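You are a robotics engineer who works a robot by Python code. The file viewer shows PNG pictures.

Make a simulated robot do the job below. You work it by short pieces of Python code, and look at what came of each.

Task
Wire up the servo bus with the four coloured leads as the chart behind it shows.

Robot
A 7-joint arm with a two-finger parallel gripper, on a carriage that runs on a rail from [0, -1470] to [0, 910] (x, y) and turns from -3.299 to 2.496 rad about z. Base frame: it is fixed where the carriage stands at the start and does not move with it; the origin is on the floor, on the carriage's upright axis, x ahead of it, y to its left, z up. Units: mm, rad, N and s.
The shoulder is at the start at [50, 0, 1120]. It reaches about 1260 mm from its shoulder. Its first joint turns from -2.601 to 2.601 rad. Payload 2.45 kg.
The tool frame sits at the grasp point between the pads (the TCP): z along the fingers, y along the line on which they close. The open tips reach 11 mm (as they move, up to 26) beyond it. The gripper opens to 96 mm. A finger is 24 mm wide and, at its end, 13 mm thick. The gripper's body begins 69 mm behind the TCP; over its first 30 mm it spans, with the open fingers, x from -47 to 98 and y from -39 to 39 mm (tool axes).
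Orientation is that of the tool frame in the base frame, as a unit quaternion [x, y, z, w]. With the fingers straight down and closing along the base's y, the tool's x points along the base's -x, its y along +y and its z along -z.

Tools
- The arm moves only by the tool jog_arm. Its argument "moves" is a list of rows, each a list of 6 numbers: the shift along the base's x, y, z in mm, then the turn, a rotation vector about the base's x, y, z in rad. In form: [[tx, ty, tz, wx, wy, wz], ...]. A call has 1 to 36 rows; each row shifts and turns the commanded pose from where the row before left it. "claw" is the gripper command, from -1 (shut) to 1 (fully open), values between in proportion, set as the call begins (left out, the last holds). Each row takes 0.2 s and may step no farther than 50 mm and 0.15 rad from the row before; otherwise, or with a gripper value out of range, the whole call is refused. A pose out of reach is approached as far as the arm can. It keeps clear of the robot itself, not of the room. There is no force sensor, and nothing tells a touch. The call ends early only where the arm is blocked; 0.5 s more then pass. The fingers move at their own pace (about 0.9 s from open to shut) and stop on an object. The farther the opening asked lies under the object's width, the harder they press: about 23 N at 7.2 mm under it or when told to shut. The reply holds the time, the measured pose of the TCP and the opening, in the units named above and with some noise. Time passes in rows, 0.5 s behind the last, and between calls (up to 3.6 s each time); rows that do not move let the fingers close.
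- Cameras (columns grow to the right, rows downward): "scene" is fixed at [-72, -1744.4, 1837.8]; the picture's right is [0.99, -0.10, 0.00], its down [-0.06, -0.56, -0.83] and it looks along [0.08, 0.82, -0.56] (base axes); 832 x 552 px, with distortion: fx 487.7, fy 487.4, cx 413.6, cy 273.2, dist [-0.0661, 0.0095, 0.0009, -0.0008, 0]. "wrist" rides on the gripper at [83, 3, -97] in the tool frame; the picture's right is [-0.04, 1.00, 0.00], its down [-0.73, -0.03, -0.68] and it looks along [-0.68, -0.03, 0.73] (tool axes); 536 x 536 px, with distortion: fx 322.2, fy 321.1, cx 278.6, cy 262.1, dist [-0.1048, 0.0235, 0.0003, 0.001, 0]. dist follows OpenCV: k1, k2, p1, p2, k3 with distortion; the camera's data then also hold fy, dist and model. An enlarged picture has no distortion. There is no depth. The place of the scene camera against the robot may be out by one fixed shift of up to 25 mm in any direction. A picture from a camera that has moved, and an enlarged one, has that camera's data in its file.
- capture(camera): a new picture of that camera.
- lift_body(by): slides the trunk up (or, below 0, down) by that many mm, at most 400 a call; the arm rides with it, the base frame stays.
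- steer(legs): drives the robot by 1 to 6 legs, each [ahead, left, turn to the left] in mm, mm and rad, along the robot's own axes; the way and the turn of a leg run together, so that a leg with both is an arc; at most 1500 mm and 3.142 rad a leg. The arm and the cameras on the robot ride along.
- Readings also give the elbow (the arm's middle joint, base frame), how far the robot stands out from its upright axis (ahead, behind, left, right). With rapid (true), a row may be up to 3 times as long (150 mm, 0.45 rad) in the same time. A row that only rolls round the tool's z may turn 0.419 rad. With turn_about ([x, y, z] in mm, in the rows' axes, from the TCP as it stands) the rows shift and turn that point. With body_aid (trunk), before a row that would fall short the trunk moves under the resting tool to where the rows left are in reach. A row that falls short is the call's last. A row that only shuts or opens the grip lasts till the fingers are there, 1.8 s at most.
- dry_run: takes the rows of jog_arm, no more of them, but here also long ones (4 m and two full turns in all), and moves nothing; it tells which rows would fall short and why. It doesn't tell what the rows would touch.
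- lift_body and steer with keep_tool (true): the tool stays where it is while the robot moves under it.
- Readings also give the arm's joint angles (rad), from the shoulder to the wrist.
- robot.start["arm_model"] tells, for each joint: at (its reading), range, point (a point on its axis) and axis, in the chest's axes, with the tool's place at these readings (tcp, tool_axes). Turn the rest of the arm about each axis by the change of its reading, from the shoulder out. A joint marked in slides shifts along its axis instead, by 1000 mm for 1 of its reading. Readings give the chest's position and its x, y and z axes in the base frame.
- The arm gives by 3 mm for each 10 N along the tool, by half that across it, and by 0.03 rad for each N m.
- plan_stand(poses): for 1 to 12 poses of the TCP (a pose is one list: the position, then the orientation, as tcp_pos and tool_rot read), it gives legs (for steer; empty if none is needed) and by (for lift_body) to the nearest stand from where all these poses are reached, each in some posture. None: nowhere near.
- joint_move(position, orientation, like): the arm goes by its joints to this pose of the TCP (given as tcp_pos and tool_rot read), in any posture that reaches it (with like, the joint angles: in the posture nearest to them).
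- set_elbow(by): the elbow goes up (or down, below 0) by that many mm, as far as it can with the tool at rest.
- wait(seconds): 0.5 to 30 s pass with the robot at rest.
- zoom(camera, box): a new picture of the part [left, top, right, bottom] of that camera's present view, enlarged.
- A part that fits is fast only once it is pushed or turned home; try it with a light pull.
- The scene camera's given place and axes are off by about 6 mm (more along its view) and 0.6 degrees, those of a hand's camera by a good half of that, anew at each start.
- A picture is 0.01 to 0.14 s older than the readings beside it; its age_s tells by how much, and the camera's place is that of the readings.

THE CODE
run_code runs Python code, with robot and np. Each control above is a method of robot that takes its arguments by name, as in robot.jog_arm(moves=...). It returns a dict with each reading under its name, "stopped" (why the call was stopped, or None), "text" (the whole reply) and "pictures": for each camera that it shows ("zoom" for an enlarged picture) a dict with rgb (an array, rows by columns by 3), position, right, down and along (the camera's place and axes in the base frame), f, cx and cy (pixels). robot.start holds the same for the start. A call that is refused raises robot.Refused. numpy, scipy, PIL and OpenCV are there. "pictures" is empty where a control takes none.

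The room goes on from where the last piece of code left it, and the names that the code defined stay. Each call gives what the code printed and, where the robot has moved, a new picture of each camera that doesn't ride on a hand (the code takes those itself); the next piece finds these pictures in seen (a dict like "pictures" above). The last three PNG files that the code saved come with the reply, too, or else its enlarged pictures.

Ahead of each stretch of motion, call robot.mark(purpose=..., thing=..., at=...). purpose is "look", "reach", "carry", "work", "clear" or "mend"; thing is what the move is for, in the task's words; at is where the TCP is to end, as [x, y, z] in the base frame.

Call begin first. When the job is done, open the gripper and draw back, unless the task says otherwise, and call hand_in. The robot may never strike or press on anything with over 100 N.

Request:
begin()

```text
The code runs in /workdir/runs/start0.
time: 0.0
tcp_pos: [242.8, -879.9, 1226.0]
tool_rot: [0.0, 1.0, 0.0, 0.0]
gripper_width: 95.9
joint angles: [1.356, 1.916, 0.25, 0.25, 0.0, -1.916, -1.356]
elbow: [221.8, -787.3, 1413.4]
trunk travel left (down, up): [-625.0, 85.0]
robot x, y, heading: [-2.2, -1.0, -0.001]
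stands out: [289.0, 218.0, 1120.0, 1680.0]
chest position: [0.3, 0.1, 1120.4]
chest axes: [[1.0, 0.0, 0.0], [0.0, 1.0, 0.0], [0.0, 0.0, 1.0]]
at 0 s; pictures: scene
```

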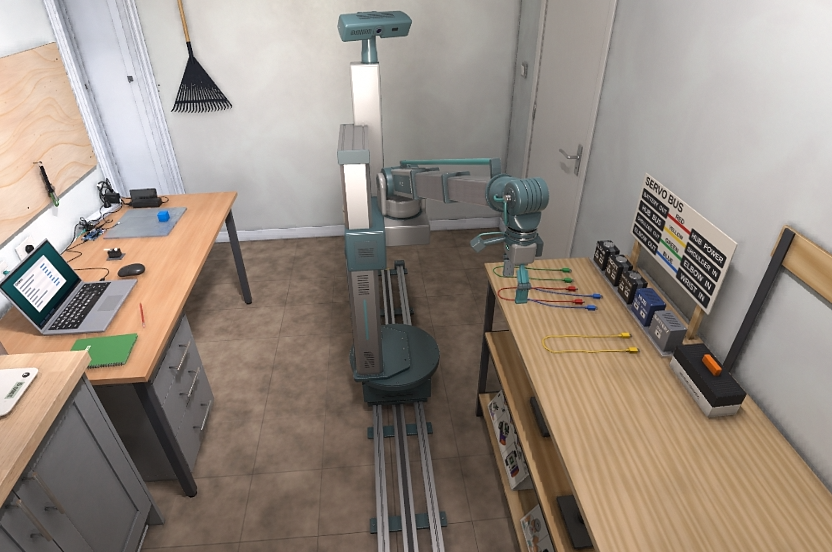

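```python
import json
from PIL import Image
print({k:(v if k not in('pictures',) else list(v)) for k,v in robot.start.items()})
def sv(p,name):
    Image.fromarray(p['rgb']).save(name)
z1=robot.zoom(camera='scene',box=[620,160,760,320]); sv(z1['pictures']['zoom'],'z1.png')
z2=robot.zoom(camera='scene',box=[570,225,710,365]); sv(z2['pictures']['zoom'],'z2.png')
z3=robot.zoom(camera='scene',box=[480,240,660,370]); sv(z3['pictures']['zoom'],'z3.png')
print({k:v for k,v in z3['pictures']['zoom'].items() if k!='rgb'}, z3['pictures']['zoom']['rgb'].shape)
```

```text
{'stopped': None, 'text': 'time: 0.0\ntcp_pos: [242.8, -879.9, 1226.0]\ntool_rot: [0.0, 1.0, 0.0, 0.0]\ngripper_width: 95.9\njoint angles: [1.356, 1.916, 0.25, 0.25, 0.0, -1.916, -1.356]\nelbow: [221.8, -787.3, 1413.4]\ntrunk travel left (down, up): [-625.0, 85.0]\nrobot x, y, heading: [-2.2, -1.0, -0.001]\nstands out: [289.0, 218.0, 1120.0, 1680.0]\nchest position: [0.3, 0.1, 1120.4]\nchest axes: [[1.0, 0.0, 0.0], [0.0, 1.0, 0.0], [0.0, 0.0, 1.0]]', 'time': 0.0, 'tcp_pos': [242.8, -879.9, 1226.0], 'tool_rot': [0.0, 1.0, 0.0, 0.0], 'gripper_width': 95.9, 'joint angles': [1.356, 1.916, 0.25, 0.25, 0.0, -1.916, -1.356], 'elbow': [221.8, -787.3, 1413.4], 'trunk travel left (down, up)': [-625.0, 85.0], 'robot x, y, heading': [-2.2, -1.0, -0.001], 'stands out': [289.0, 218.0, 1120.0, 1680.0], 'chest position': [0.3, 0.1, 1120.4], 'chest axes': [[1.0, 0.0, 0.0], [0.0, 1.0, 0.0], [0.0, 0.0, 1.0]], 'pictures': ['scene', 'wrist'], 'arm_model': {'at': [1.35647, 1.91585, 0.24888, 0.24888, 0.0, -1.91585, -1.35647], 'range': [[-2.56563, 2.56563], [0.66323, 2.40855], [0.0, 0.29671], [0.0, 0.29671], [-2.86234, 2.86234], [-2.00713, 2.00713], [-3.00197, 3.00197]], 'point': [[50.0, 0.0, -130.0], [50.0, 0.0, 0.0], [167.8, -541.5, 199.2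], [221.6, -788.8, 290.2], [221.6, -788.8, 290.2], [241.6, -880.7, 324.0], [241.6, -880.7, 259.0]], 'axis': [[0.0, 0.0, -1.0], [-0.9771, -0.2126, 0.0], [0.2001, -0.9195, 0.3383], [0.2001, -0.9195, 0.3383], [0.2001, -0.9195, 0.3383], [-0.9771, -0.2126, 0.0001], [-0.0001, 0.0, -1.0]], 'slides': [False, False, True, True, False, False, False], 'tcp': [241.6, -880.7, 107.4], 'tool_axes': [[-1.0, 0.0, 0.0001], [0.0, 1.0, 0.0], [-0.0001, 0.0, -1.0]]}}
{'position': array([  -72. , -1744.4,  1837.8]), 'right': array([ 0.9948, -0.1017,  0.    ]), 'down': array([-0.0569, -0.5562, -0.8291]), 'along': array([ 0.0844,  0.8248, -0.5591]), 'f': 2024.5, 'cx': -244.2, 'cy': 140.7, 'age_s': 0.114} (550, 832, 3)
at 0 s; pictures: z1.png, z2.png, z3.png
```

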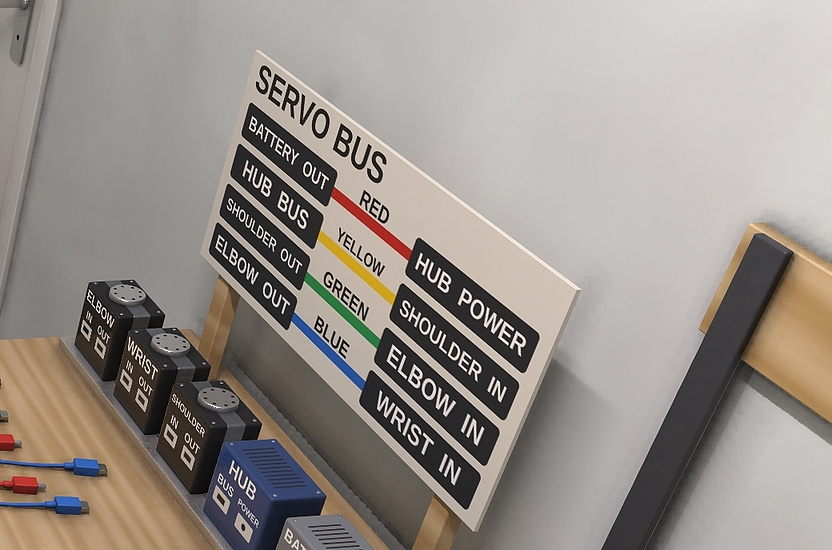

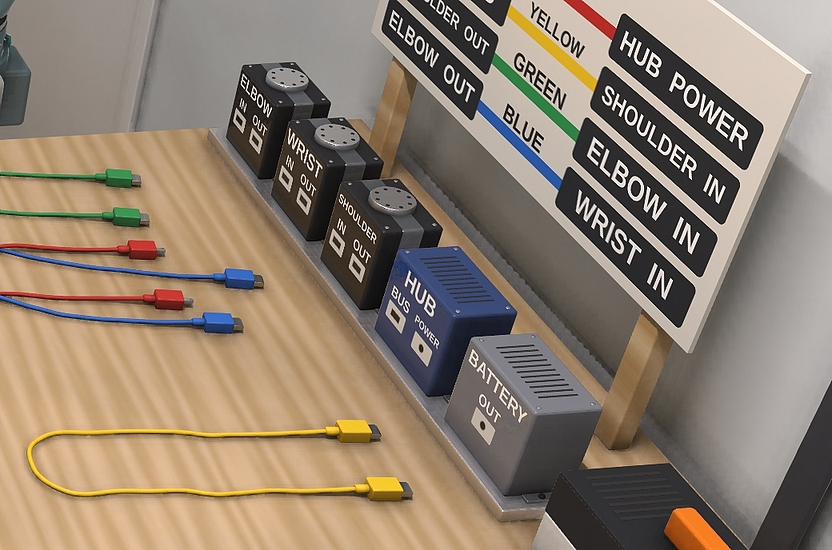

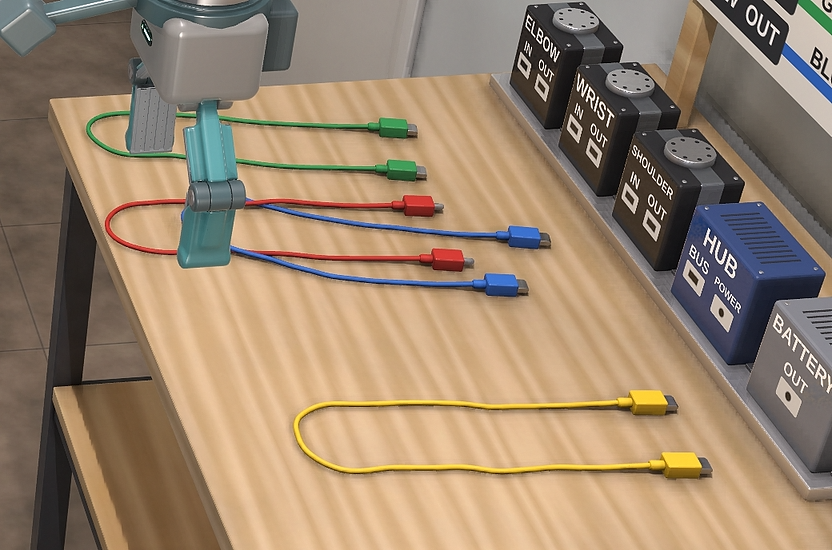

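```python
w=robot.capture(camera='wrist'); sv(w['pictures']['wrist'],'w.png'); print({k:v for k,v in w['pictures']['wrist'].items() if k!='rgb'})
z1=robot.zoom(camera='scene',box=[545,255,615,315]); sv(z1['pictures']['zoom'],'z1.png')
z2=robot.zoom(camera='scene',box=[585,235,685,360]); sv(z2['pictures']['zoom'],'z2.png')
```

```text
{'position': array([ 158.6, -877.1, 1323.5]), 'right': array([ 0.0403,  0.9992, -0.001 ]), 'down': array([ 0.7326, -0.0289,  0.68  ]), 'along': array([ 0.6795, -0.028 , -0.7332]), 'f': 322.2, 'cx': 278.6, 'cy': 262.1, 'fy': 321.1, 'dist': array([-0.1048,  0.0235,  0.0003,  0.001 ,  0.    ]), 'model': 'radial', 'age_s': 0.126}
at 0 s; pictures: w.png, z1.png, z2.png
```

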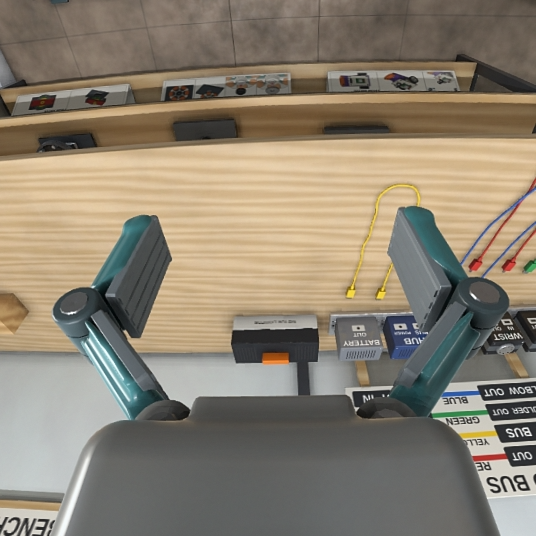

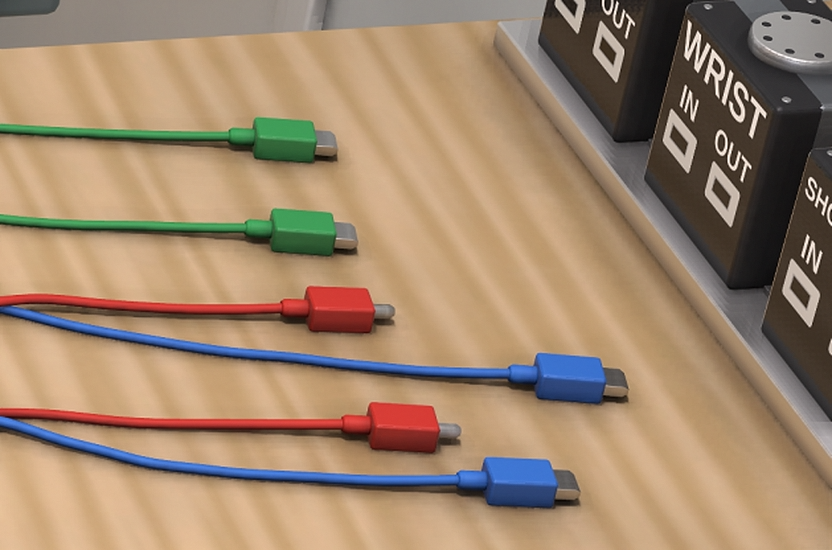

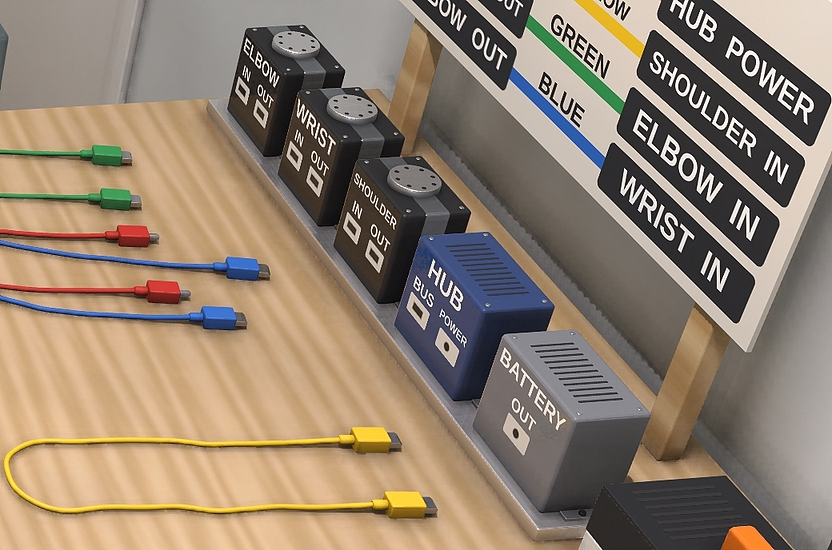

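```python
import cv2
def Z(cam,box,name):
    p=robot.zoom(camera=cam,box=box)['pictures']['zoom']; sv(p,name); return p
wa=Z('wrist',[325,260,435,370],'wa.png')
wb=Z('wrist',[436,240,536,340],'wb.png')
sa=Z('scene',[590,290,700,365],'sa.png')
for p in (wa,wb,sa): print({k:v for k,v in p.items() if k!='rgb'}, p['rgb'].shape)
```

```text
{'position': array([ 158.6, -877.1, 1323.5]), 'right': array([ 0.0403,  0.9992, -0.001 ]), 'down': array([ 0.7326, -0.0289,  0.68  ]), 'along': array([ 0.6795, -0.028 , -0.7332]), 'f': 1496.6, 'cx': -215.9, 'cy': 12.7, 'age_s': 0.126} (536, 536, 3)
{'position': array([ 158.6, -877.1, 1323.5]), 'right': array([ 0.0403,  0.9992, -0.001 ]), 'down': array([ 0.7326, -0.0289,  0.68  ]), 'along': array([ 0.6795, -0.028 , -0.7332]), 'f': 1510.1, 'cx': -755.5, 'cy': 127.4, 'age_s': 0.126} (536, 536, 3)
{'position': array([  -72. , -1744.4,  1837.8]), 'right': array([ 0.9948, -0.1017,  0.    ]), 'down': array([-0.0569, -0.5562, -0.8291]), 'along': array([ 0.0844,  0.8248, -0.5591]), 'f': 3476.8, 'cx': -1267.1, 'cy': -120.7, 'age_s': 0.114} (550, 832, 3)
at 0 s; pictures: wa.png, wb.png, sa.png
```

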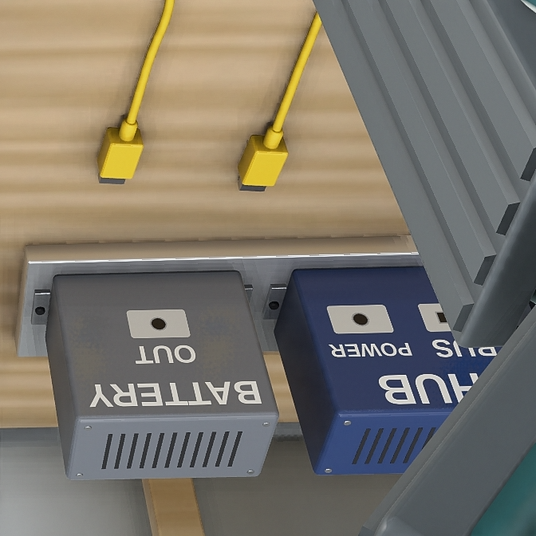

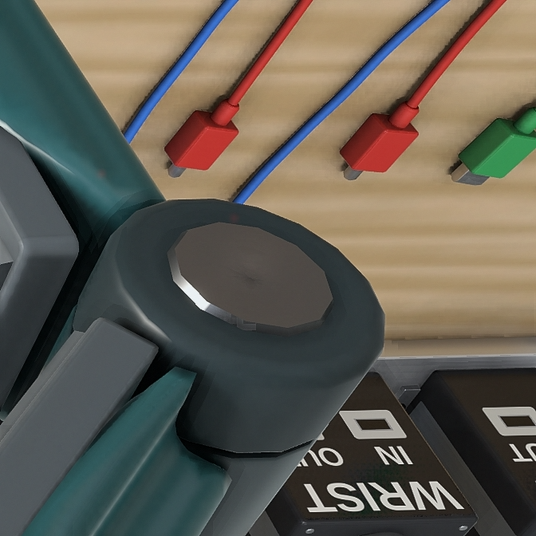

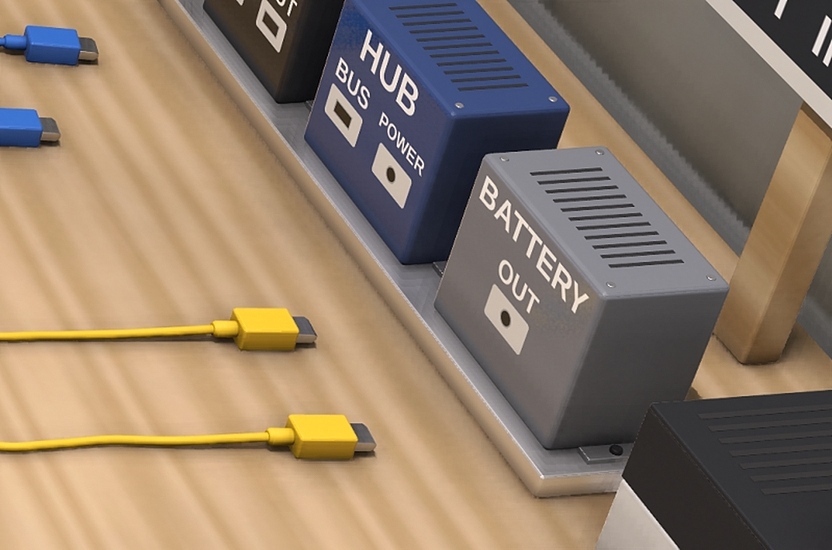

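```python
def ray(p,u,v):
    if 'dist' in p and p.get('dist') is not None:
        K=np.array([[p['f'],0,p['cx']],[0,p.get('fy',p['f']),p['cy']],[0,0,1]])
        x,y=cv2.undistortPoints(np.array([[[u,v]]],float),K,np.array(p['dist'],float))[0,0]
    else:
        x=(u-p['cx'])/p['f']; y=(v-p['cy'])/p['f']
    d=np.array(p['along'])+x*np.array(p['right'])+y*np.array(p['down'])
    return np.array(p['position'],float), d/np.linalg.norm(d)
def tri(*obs):
    A=np.zeros((3,3));b=np.zeros(3);rs=[]
    for p,u,v in obs:
        o,d=ray(p,u,v); M=np.eye(3)-np.outer(d,d); A+=M;b+=M@o; rs.append((o,M))
    X=np.linalg.solve(A,b)
    return X.round(1),[round(float(np.linalg.norm(M@(X-o))),1) for o,M in rs]
def onz(p,u,v,z):
    o,d=ray(p,u,v); return (o+d*(z-o[2])/d[2])
def onx(p,u,v,x):
    o,d=ray(p,u,v); return (o+d*(x-o[0])/d[0])
def proj(p,X):
    X=np.atleast_2d(np.array(X,float))-np.array(p['position'])
    z=X@np.array(p['along']); x=X@np.array(p['right'])/z; y=X@np.array(p['down'])/z
    if 'dist' in p:
        k1,k2,p1,p2,k3=p['dist']; r2=x*x+y*y; c=1+k1*r2+k2*r2*r2+k3*r2**3
        x,y=x*c+2*p1*x*y+p2*(r2+2*x*x), y*c+p1*(r2+2*y*y)+2*p2*x*y
    return np.stack([p['cx']+p['f']*x,p['cy']+p.get('fy',p['f'])*y],1)
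print('bat',tri((wa,158.5,323.5),(sa,505.5,318.5)))
print('pow',tri((wa,360,319),(sa,390,174.5)))
print('y near top ctr',tri((wa,121,156),(sa,322,429)))
print('y far top',tri((wa,264,164),(sa,264,322)))
print('bat top screws',tri((wa,87.5,427),(sa,611,285)),tri((wa,267,420),(sa,505,159)),tri((wa,76,474),(sa,710,278)),tri((wa,251,472),(sa,601,153)))
print('plate corner',tri((wa,27,250),(sa,540,478)))
```

```text
bat (array([ 782.1, -718.8,  876.9]), [7.0, 7.0])
pow (array([ 783. , -619.7,  875.7]), [7.7, 7.7])
y near top ctr (array([ 701.9, -738.9,  838.2]), [5.3, 5.3])
y far top (array([ 711.1, -669.2,  836.7]), [6.1, 6.1])
bat top screws (array([ 785.9, -761.9,  931.9]), [7.0, 7.0]) (array([ 788.9, -676.6,  928.5]), [7.0, 7.0]) (array([ 825.6, -763.9,  933.7]), [6.8, 6.8]) (array([ 829.6, -678.5,  931.1]), [8.0, 8.0])
plate corner (array([ 774.2, -778.5,  839.2]), [3.6, 3.6])
at 0 s; pictures: none, as the robot has not moved
```

```python
wc=Z('wrist',[456,160,536,240],'wc.png')
sb=Z('scene',[490,265,570,315],'sb.png')
wd=Z('wrist',[336,340,536,536],'wd.png')
```

```text
at 0 s; pictures: wc.png, sb.png, wd.png
```

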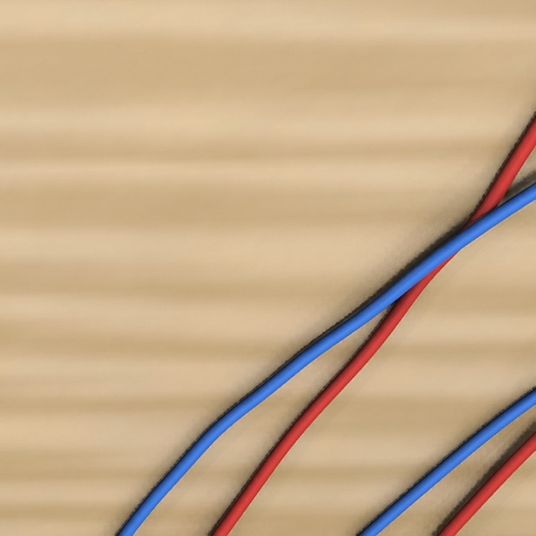

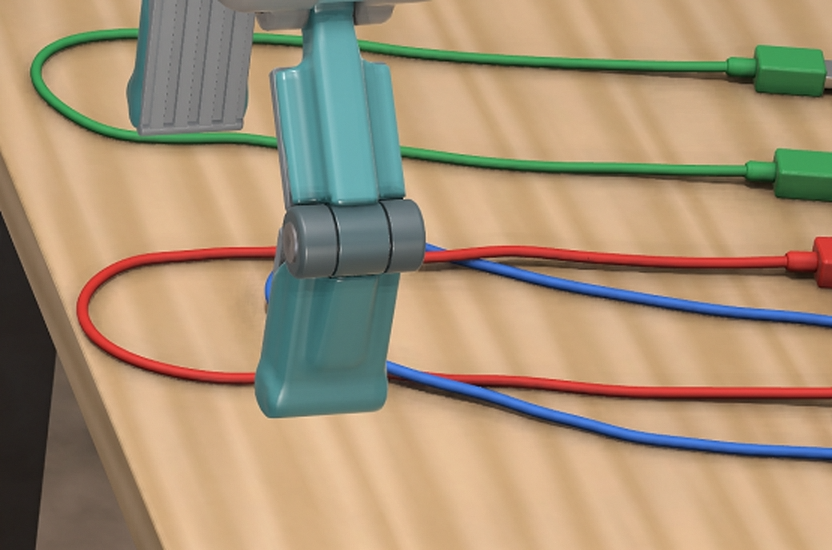

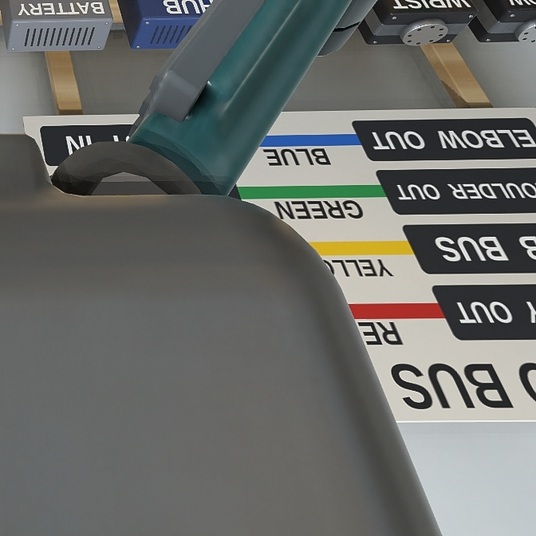

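```python
we=Z('wrist',[0,436,100,536],'we.png')
sc=Z('scene',[640,300,800,430],'sc.png')
sd=Z('scene',[620,160,760,320],'sd.png')
```

```text
at 0 s; pictures: we.png, sc.png, sd.png
```

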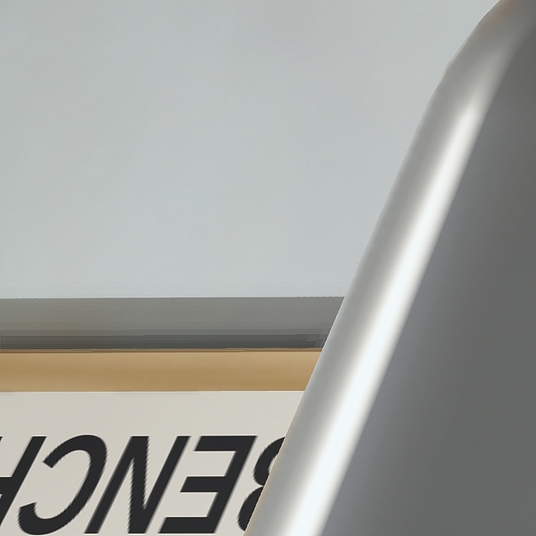

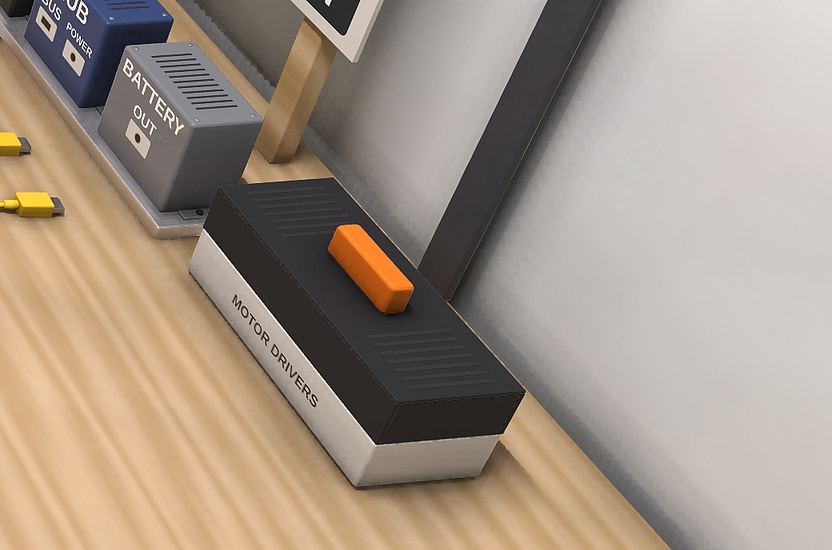

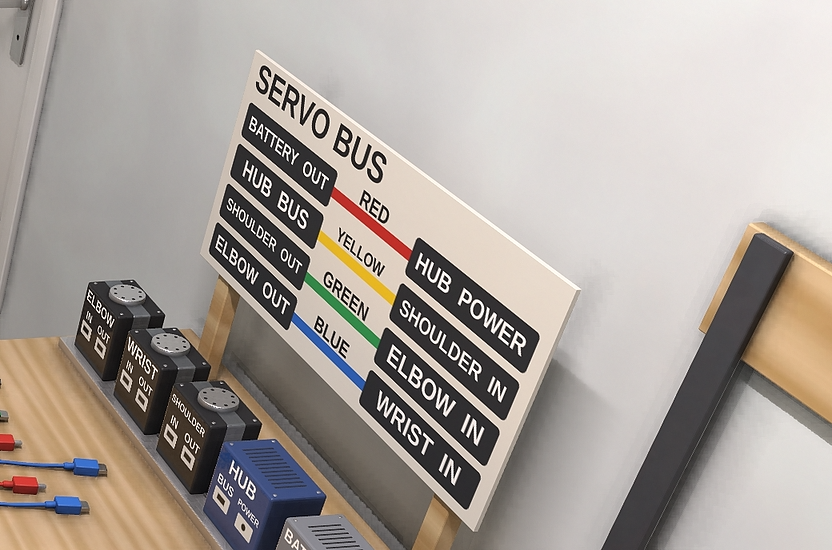

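```python
z3p=z3['pictures']['zoom']
print('chart BL', tri((wd,24,117),(sd,474,532)))
print('red near', tri((wb,203,138),(z3p,447,256)), 'red far', tri((wb,381,142),(z3p,418,203)))
pts={'g far':(393,125),'g near':(401,167),'r far':(418,203),'r near':(447,256),'b far':(523,234),'b near':(501,282),'y far':(647,399),'y near':(681,461)}
for k,v in pts.items(): print(k,onz(z3p,*v,838).round())
for k,v in {'g loop':(88,130),'r loop':(107,225),'b loop':(183,214),'y loop':(296,430),'cross far':(258,204),'cross near':(252,254),'table corner':(49,99),'table edge':(233,548),'plate c':(492,78)}.items(): print(k,onz(z3p,*v,827).round())
for k,v in {'el in':(525,67),'el out':(543,88),'wr in':(575,127),'wr out':(595,152),'sh in':(630,196),'sh out':(653,226),'bus':(694,276),'pow':(722,312),'bat':(788,396)}.items(): print(k,onz(z3p,*v,879).round(), onx(z3p,*v,783).round())
```

```text
chart BL (array([ 897.4, -750.6,  967.2]), [8.2, 8.2])
red near (array([ 638.8, -466.8,  822.7]), [6.0, 6.0]) red far (array([ 646.5, -384.1,  819.1]), [7.4, 7.4])
g far [ 648. -302.  838.]
g near [ 631. -367.  838.]
r far [ 626. -420.  838.]
r near [ 622. -494.  838.]
b far [ 696. -471.  838.]
b near [ 652. -531.  838.]
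y far [ 703. -678.  838.]
y near [ 696. -745.  838.]
g loop [ 380. -267.  827.]
r loop [ 362. -409.  827.]
b loop [ 429. -401.  827.]
y loop [ 438. -673.  827.]
cross far [ 497. -393.  827.]
cross near [ 471. -461.  827.]
table corner [ 356. -212.  827.]
table edge [ 356. -785.  827.]
plate c [ 777. -219.  827.]
el in [ 770. -283.  879.] [ 783. -260.  864.]
el out [ 771. -318.  879.] [ 783. -298.  866.]
wr in [ 772. -380.  879.] [ 783. -363.  867.]
wr out [ 772. -419.  879.] [ 783. -402.  867.]
sh in [ 773. -482.  879.] [ 783. -467.  867.]
sh out [ 772. -524.  879.] [ 783. -508.  866.]
bus [ 773. -589.  879.] [ 783. -575.  868.]
pow [ 773. -633.  879.] [ 783. -620.  867.]
bat [ 772. -729.  879.] [ 783. -716.  867.]
at 0 s; pictures: none, as the robot has not moved
```

```python
from scipy.spatial.transform import Rotation as Rot
L=[robot.capture(camera='wrist') for i in range(8)]
print(L[0].keys()); print(L[0]['text'])
for r in L: 
    p=r['pictures']['wrist']; print(p['position'],p['along'],p['right'],r.get('tcp_pos'),r.get('tool_rot'))
print(robot.dry_run(moves=[[207,280,-166,0,0,0],[190,298,-210,0,0,0],[125,42,45,0,0,0],[0,-460,0,0,0,0],[-70,-25,-45,0,0,0]])['text'])
```

```text
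dict_keys(['stopped', 'text', 'taken', 'pictures'])
taken
[ 158.6 -877.1 1323.5] [ 0.6795 -0.028  -0.7332] [ 0.0403  0.9992 -0.001 ] None None
[ 158.6 -877.1 1323.5] [ 0.6795 -0.028  -0.7332] [ 0.0403  0.9992 -0.001 ] None None
[ 158.6 -877.1 1323.5] [ 0.6795 -0.028  -0.7332] [ 0.0403  0.9992 -0.001 ] None None
[ 158.6 -877.1 1323.5] [ 0.6795 -0.028  -0.7332] [ 0.0403  0.9992 -0.001 ] None None
[ 158.6 -877.1 1323.5] [ 0.6795 -0.028  -0.7332] [ 0.0403  0.9992 -0.001 ] None None
[ 158.6 -877.1 1323.5] [ 0.6795 -0.028  -0.7332] [ 0.0403  0.9992 -0.001 ] None None
[ 158.6 -877.1 1323.5] [ 0.6795 -0.028  -0.7332] [ 0.0403  0.9992 -0.001 ] None None
[ 158.6 -877.1 1323.5] [ 0.6795 -0.028  -0.7332] [ 0.0403  0.9992 -0.001 ] None None
every row is in reach
at 0 s; pictures: scene
```

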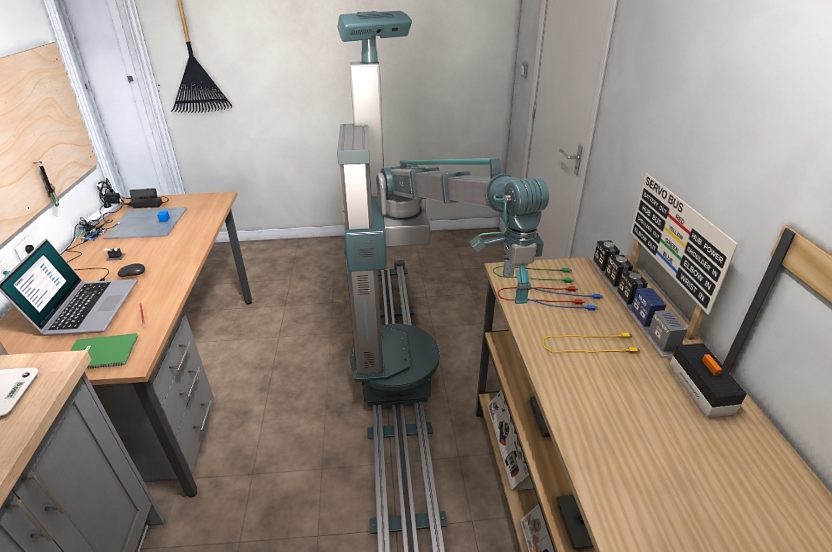

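```python
import pickle, os
R0=Rot.from_quat([0,1,0,0])
cmd={'p':np.array([242.0,-880.5,1226.5]),'R':Rot.from_quat([0,1,0,0])}
last={}
log=[]
def rows_for(way,speed=40.0,rstep=0.10,ease=True):
    """way: list of (pos, Rot or None); a smooth path with rounded corners"""
    P=[cmd['p'].copy()];Rs=[cmd['R']]
    for p,R in way:
        P.append(np.array(p,float)); Rs.append(R if R is not None else Rs[-1])
    seg=[max(np.linalg.norm(P[i+1]-P[i]),(Rs[i+1]*Rs[i].inv()).magnitude()*speed/rstep,1e-6) for i in range(len(P)-1)]
    S=np.concatenate([[0],np.cumsum(seg)]); T=S[-1]
    n=max(1,int(np.ceil(T/speed)))
    if ease and n>=3:
        n+=1; wv=np.ones(n); wv[0]=wv[-1]=0.5
    else: wv=np.ones(n)
    s=np.cumsum(wv)/wv.sum()*T
    rows=[];pp=P[0];RR=Rs[0]
    for si in s:
        i=min(np.searchsorted(S,si,side='right')-1,len(seg)-1); t=min(1,(si-S[i])/seg[i])
        p=P[i]+(P[i+1]-P[i])*t
        R=Rot.from_rotvec((Rs[i+1]*Rs[i].inv()).as_rotvec()*t)*Rs[i]
        rows.append([float(v) for v in list(p-pp)+list((R*RR.inv()).as_rotvec())]); pp=p;RR=R
    return rows,P[-1],Rs[-1]
def claw_of(wd): return float(np.clip(wd/48.0-1,-1,1))
def send(rows,width=None,pend=None,Rend=None):
    kw={} if width is None else {'claw':claw_of(width)}
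    r=robot.jog_arm(moves=rows,**kw)
    if pend is not None: cmd['p']=np.array(pend,float)
    if Rend is not None: cmd['R']=Rend
    last.clear(); last.update(r)
    e=(Rot.from_quat(r['tool_rot'])*cmd['R'].inv()).as_rotvec()
    log.append((cmd['p'].copy(),np.array(r['tcp_pos']),e,r['gripper_width']))
    print('t',r['time'],'tcp',r['tcp_pos'],'err',(np.array(r['tcp_pos'])-cmd['p']).round(1),'rerr',e.round(4),'w',r['gripper_width'],'stopped',r['stopped'])
    return r
def go(*way,width=None,speed=40.0,ease=True,tail=0):
    way=[(w[0],w[1]) if isinstance(w,tuple) else (w,None) for w in way]
    rows,p,R=rows_for(way,speed,ease=ease)
    return send(rows+[[0]*6]*tail,width,p,R)
def W(name=None):
    p=robot.capture(camera='wrist')['pictures']['wrist']; p['cmd']=(cmd['p'].copy(),cmd['R']); p['tcp']=np.array(last['tcp_pos']); p['rot']=np.array(last['tool_rot'])
    if name: sv(p,name)
    return p
robot.mark(purpose='reach',thing='green lead, far plug',at=[645,-295,850])
r=go([450,-580,1060],speed=45)
print(r['text']); print(list(r['pictures']))
w1=W('w1.png')
```

```text
t 2.5 tcp [451.8, -579.7, 1059.5] err [ 1.8  0.3 -0.5] rerr [-0.002  0.002  0.   ] w 95.9 stopped None
time: 2.5
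tcp_pos: [451.8, -579.7, 1059.5]
tool_rot: [0.0, 1.0, -0.001, -0.001]
gripper_width: 95.9
joint angles: [0.965, 1.789, 0.131, 0.131, -0.002, -1.789, -0.965]
elbow: [395.9, -501.5, 1255.1]
joints allow a turn about the tool's z of: [3.84, -1.92]
trunk travel left (down, up): [-625.0, 85.0]
robot x, y, heading: [-2.2, -1.0, -0.001]
stands out: [503.0, 219.0, 1120.0, 1680.0]
chest position: [0.3, 0.1, 1120.4]
chest axes: [[1.0, 0.0, 0.0], [0.0, 1.0, 0.0], [0.0, 0.0, 1.0]]
[]
at 3 s; pictures: scene, w1.png
```

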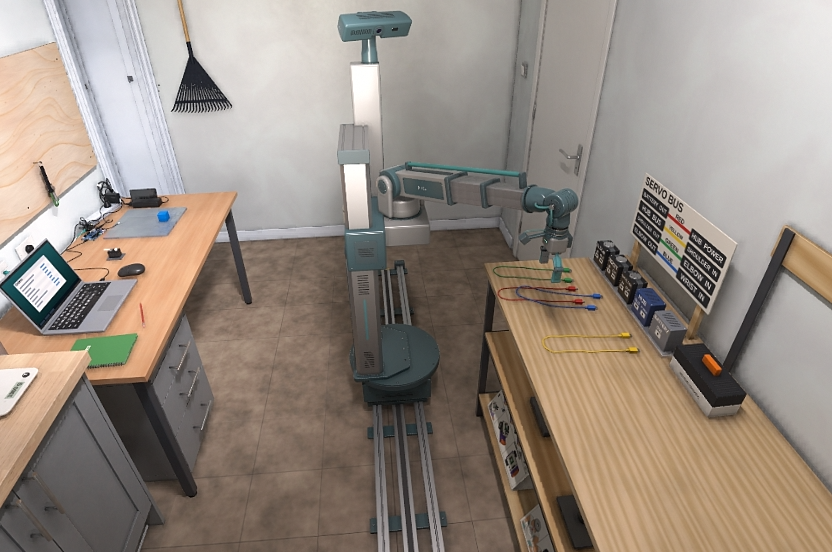

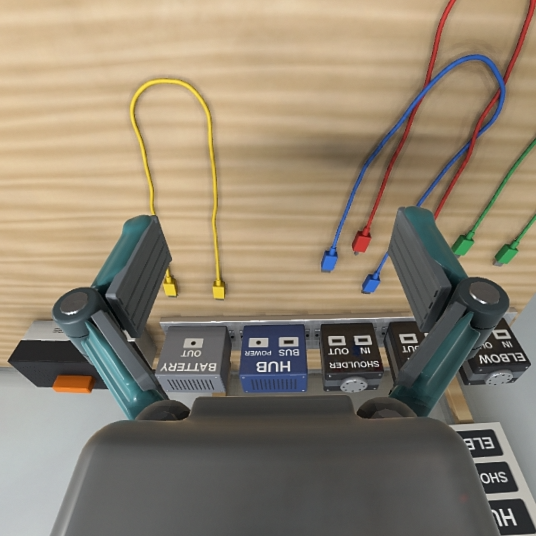

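```python
w1a=Z('wrist',[155,270,275,390],'w1a.png')
w1b=Z('wrist',[270,230,400,360],'w1b.png')
w1c=Z('wrist',[400,30,536,166],'w1c.png')
w1d=Z('wrist',[426,226,536,386],'w1d_.png') if False else None
```

```text
at 3 s; pictures: w1a.png, w1b.png, w1c.png
```

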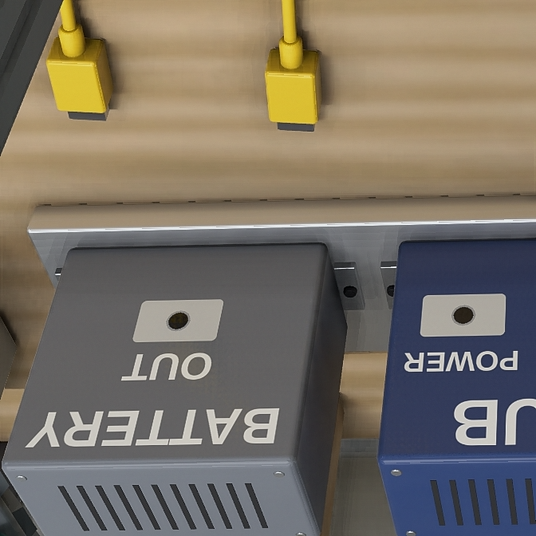

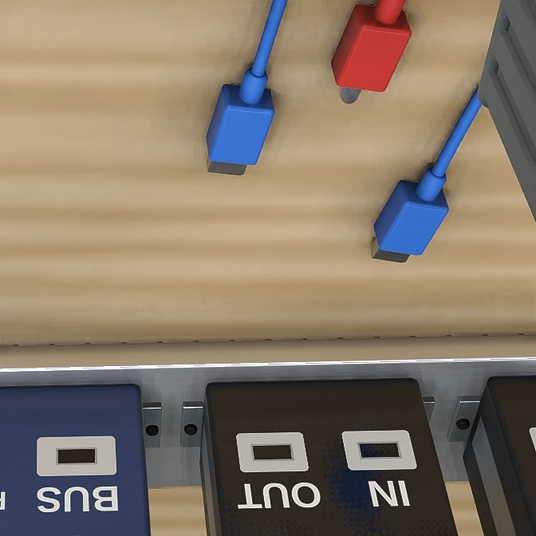

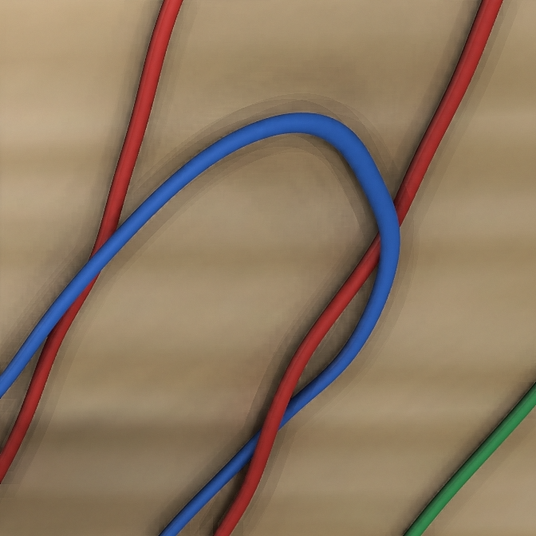

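```python
print('bat',tri((wa,158.5,323.5),(w1a,178,320.5)))
print('pow',tri((wa,360,319),(w1a,463,315)))
print('y near top ctr',tri((wa,121,160),(w1a,77,86)))
print('y far top',tri((wa,265,168),(w1a,291.5,97)))
print('screws',tri((wa,87.5,427),(w1a,22,477)),tri((wa,267,420),(w1a,279,475)))
print('rn',tri((wb,203,144),(w1b,371,57)))
for k,v in {'bn':(241,135),'bf':(412,227),'rn':(371,57)}.items(): print(k,onz(w1b,*v,835).round(1))
for k,v in {'gn':(463,245),'gf':(506,255)}.items(): print(k,onz(w1,*v,835).round(1))
for k,v in {'bus':(76,456),'shout':(272,452),'shin':(379,450)}.items(): print(k,onx(w1b,*v,783).round(1))
```

```text
bat (array([ 772.9, -719.5,  891.4]), [0.2, 0.2])
pow (array([ 773.3, -622.1,  891.3]), [0.2, 0.2])
y near top ctr (array([ 692. , -741.1,  856.5]), [0.3, 0.3])
y far top (array([ 699.3, -673. ,  857.2]), [0.1, 0.1])
screws (array([ 780.4, -760.8,  943.1]), [0.2, 0.2]) (array([ 778.1, -678.1,  944. ]), [1.2, 1.2])
rn (array([ 620.7, -485.1,  853.8]), [0.7, 0.7])
bn [ 669.8 -518.9  835. ]
bf [ 717.6 -454.   835. ]
rn [ 637.2 -479.6  835. ]
gn [ 643.7 -341.4  835. ]
gf [ 663.9 -271.1  835. ]
bus [ 783.  -577.8  885.3]
shout [ 783.  -505.6  885.3]
shin [ 783.  -466.5  885.4]
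at 3 s; pictures: none, as the robot has not moved
```

```python
for k,v in {'gn':(463,245),'gf':(506,255)}.items(): print(k,onz(w1,*v,856).round(1))
w1d=Z('wrist',[436,205,536,305],'w1d_.png'); w1e=Z('wrist',[380,300,536,400],'w1e_.png')
os.remove('w1d_.png'); os.remove('w1e_.png')
r=go([570,-375,970],speed=42)
w2=W('w2.png')
```

```text
gn [ 625.8 -356.7  856. ]
gf [ 644.7 -290.9  856. ]
t 4.6 tcp [569.2, -375.1, 969.5] err [-0.8 -0.1 -0.5] rerr [-0.002  0.002  0.   ] w 95.9 stopped None
at 5 s; pictures: scene, w2.png
```

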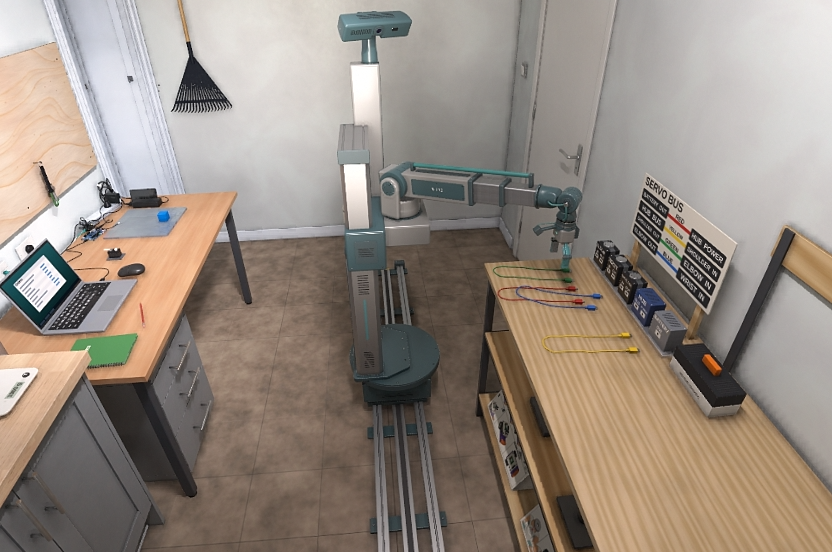

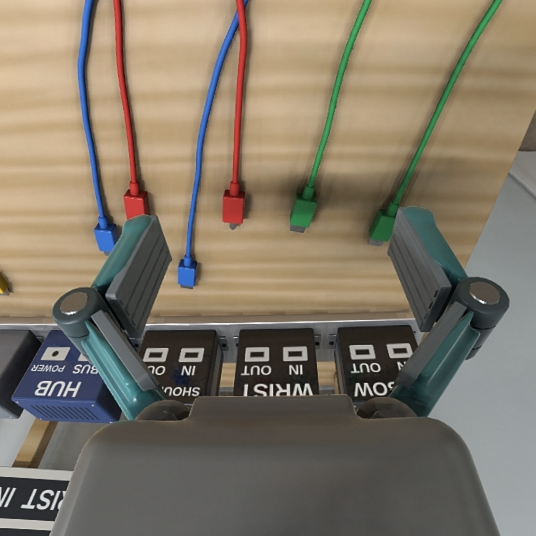

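```python
w2a=Z('wrist',[325,305,415,395],'w2a.png')
w2b=Z('wrist',[135,305,315,395],'w2b.png')
w2c=Z('wrist',[280,160,410,260],'w2c.png')
```

```text
at 5 s; pictures: w2a.png, w2b.png, w2c.png
```

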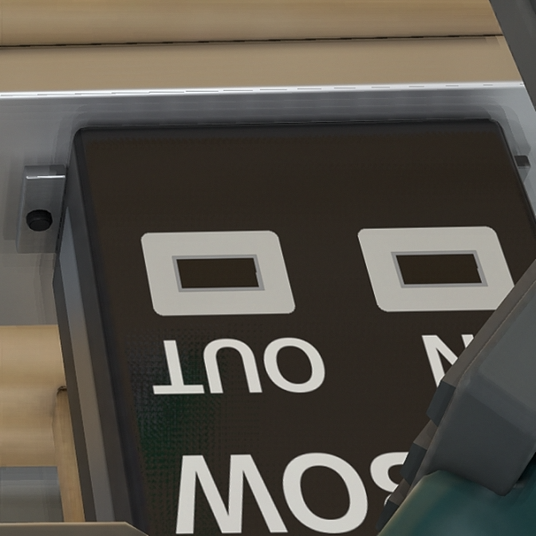

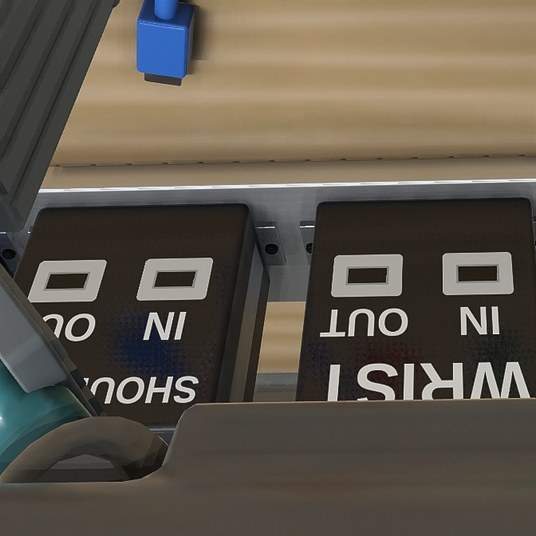

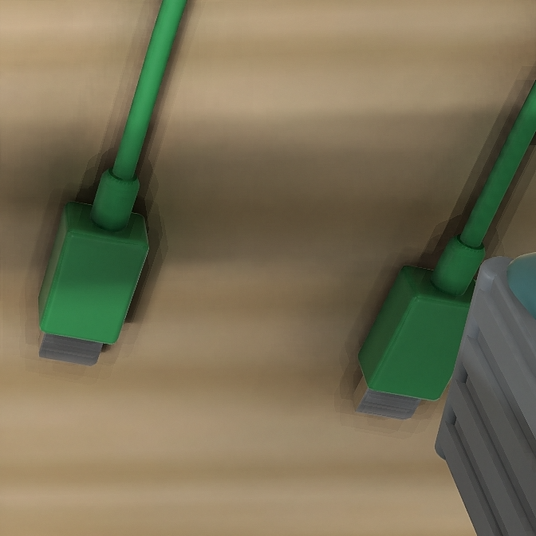

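```python
np.set_printoptions(suppress=True,precision=2,linewidth=150)
print('sh out',tri((w1b,272,452),(w2b,66,281)))
print('sh in',tri((w1b,379,450),(w2b,174,279)))
for k,v in {'elout':(217.5,273),'elin':(438,268.5),'o1':(171,255),'o2':(256,254),'o3':(264,290),'o4':(178,292),'i1':(177,259),'i2':(253,258),'i3':(259,286),'i4':(182,288),'p1':(140,233),'p2':(276,230),'p3':(297,313),'p4':(154,316)}.items(): print(k,onx(w2a,*v,773))
for k,v in {'wrout':(367,275),'wrin':(477,273.5)}.items(): print(k,onx(w2b,*v,773))
print('bf top front corners',tri((w1b,380,250),(w2b,137,70)),tri((w1b,421,255),(w2b,184,77)))
for k,v in {'gn tl':(67,231),'gn tr':(147,240),'gn fl':(41,332),'gn fr':(117,343),'gf tl':(412,296),'gf fl':(366,388),'gf fr':(441,399)}.items(): print(k,onz(w2c,*v,856))
for k,v in {'gn m1':(39,355),'gn m2':(98,364),'gf m1':(361,409),'gf m2':(412,418)}.items(): print(k,onz(w2c,*v,852))
```

```text
sh out (array([ 768.7, -508. ,  894.7]), [0.0, 0.0])
sh in (array([ 768.5, -470.3,  894.9]), [0.0, 0.0])
elout [ 773.   -298.31  892.73]
elin [ 773.   -260.14  892.76]
o1 [ 773.   -305.74  888.97]
o2 [ 773.   -290.88  889.13]
o3 [ 773.   -290.97  896.23]
o4 [ 773.   -305.8   896.27]
i1 [ 773.   -304.83  889.79]
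i2 [ 773.   -291.57  889.92]
i3 [ 773.   -291.66  895.44]
i4 [ 773.   -304.97  895.51]
p1 [ 773.   -310.45  884.39]
p2 [ 773.   -286.36  884.39]
p3 [ 773.   -286.3   900.75]
p4 [ 773.   -310.68  900.76]
wrout [ 773.   -404.16  892.22]
wrin [ 773.   -365.96  892.54]
bf top front corners (array([ 699.4, -473.2,  861.7]), [0.3, 0.3]) (array([ 703. , -458.8,  861.5]), [0.0, 0.0])
gn tl [ 616.92 -362.33  856.  ]
gn tr [ 619.48 -347.32  856.  ]
gn fl [ 639.9  -367.57  856.  ]
gn fr [ 643.22 -352.4   856.  ]
gf tl [ 634.22 -295.39  856.  ]
gf fl [ 656.8  -300.82  856.  ]
gf fr [ 660.37 -284.81  856.  ]
gn m1 [ 648.61 -368.03  852.  ]
gn m2 [ 651.43 -355.87  852.  ]
gf m1 [ 665.74 -299.68  852.  ]
gf m2 [ 668.7  -288.38  852.  ]
at 5 s; pictures: none, as the robot has not moved
```

```python
import time
def ZZ(cam,box): return robot.zoom(camera=cam,box=[int(round(b)) for b in box])['pictures']['zoom']
def tiles(x0=0,x1=536,y0=100,y1=420,s=120,step=100):
    T=[]
    nx=int(np.ceil((x1-x0-s)/step))+1; ny=int(np.ceil((y1-y0-s)/step))+1
    for yy in np.linspace(y0,y1-s,ny):
        for xx in np.linspace(x0,x1-s,nx):
            T.append(ZZ('wrist',[xx,yy,xx+s,yy+s]))
    return T
t=time.time()
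V={}
V[0]=dict(full=w['pictures']['wrist'],z=[wa,wb,wc,wd],cmd=(np.array([242.0,-880.5,1226.5]),R0),tcp=np.array([242.8,-879.9,1226.0]))
V[1]=dict(full=w1,z=[w1a,w1b,w1c,w1d,w1e],cmd=w1['cmd'],tcp=w1['tcp'])
V[2]=dict(full=w2,z=[w2a,w2b,w2c]+tiles(),cmd=w2['cmd'],tcp=w2['tcp'])
print(time.time()-t)
def Rcam(p):
    M=np.stack([p['right'],p['down'],p['along']],1); return Rot.from_matrix(M)
for i in V:
    p=V[i]['full']; print(i,(Rcam(p)*Rcam(V[0]['full']).inv()).as_rotvec()*1000, p['position']-V[i]['tcp'])
sv(w1d,'a.png'); sv(w1e,'b.png')
```

```text
13.404972076416016
0 [0. 0. 0.] [-84.2   2.8  97.5]
1 [-1.46  4.07  0.33] [-82.2   4.1  97.5]
2 [-0.27  2.34 -1.11] [-81.9   4.8  95.9]
at 5 s; pictures: a.png, b.png
```

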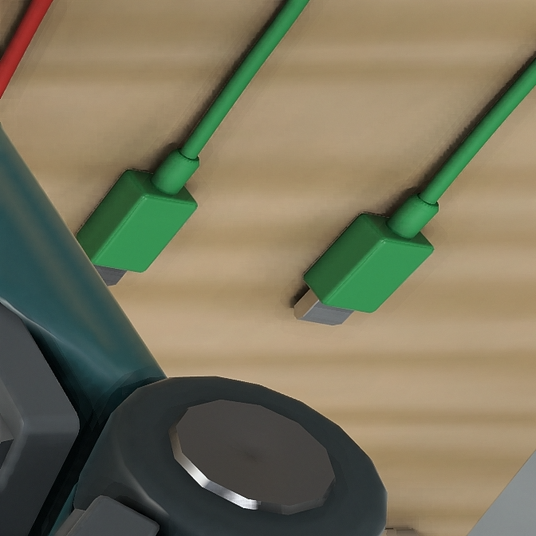

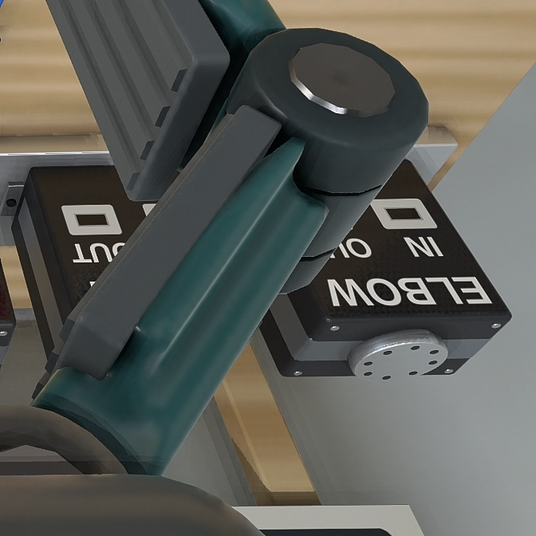

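```python
fl=Z('wrist',[105,200,195,290],'fl.png'); fr=Z('wrist',[370,195,460,285],'fr.png')
# nominal tip corners
p=w2
def toolpt(X,view): 
    return np.array(view['position'])+R0.apply(np.array(X)-np.array([83,3,-97]))
for y in (-48,48):
    for x in (12,-12):
        print(x,y,proj(fl if y<0 else fr,toolpt([x,y,11],w2)))
```

```text
12 -48 [[338.    93.44]]
-12 -48 [[425.38 343.12]]
12 48 [[170.66  76.42]]
-12 48 [[104.92 335.78]]
at 5 s; pictures: fl.png, fr.png
```

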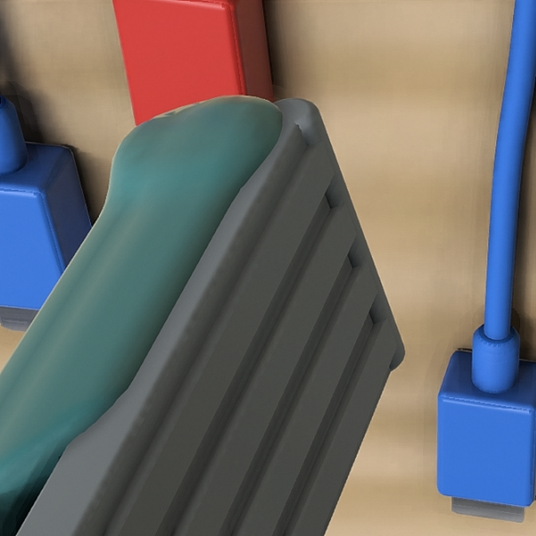

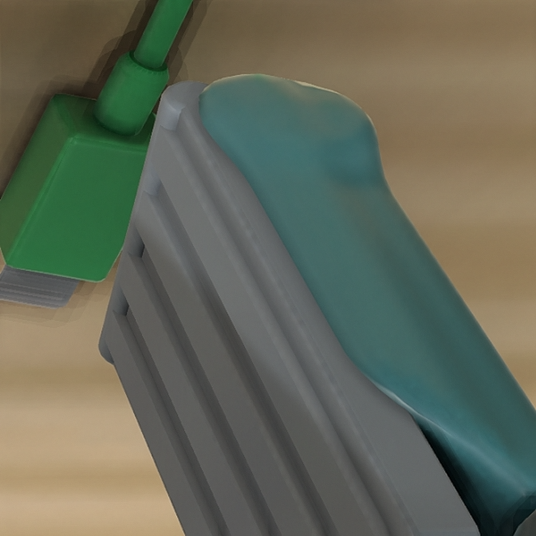

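```python
def Ryaw(deg): return Rot.from_euler('z',deg,degrees=True)*R0
def view(name=None,**kw):
    f=W(name); i=len(V); V[i]=dict(full=f,z=tiles(**kw),cmd=f['cmd'],tcp=f['tcp'],rot=f['rot'],width=last['gripper_width']); print('view',i); return V[i]
r=go((np.array([632,-288,908]),Ryaw(-13)),width=38,speed=30)
v=view('w3.png')
w3a=Z('wrist',[200,150,360,310],'w3a.png')
```

```text
t 6.3 tcp [631.2, -288.6, 909.4] err [-0.8 -0.6  1.4] rerr [-0.  0.  0.] w 37.5 stopped None
view 3
at 6 s; pictures: scene, w3.png, w3a.png
```

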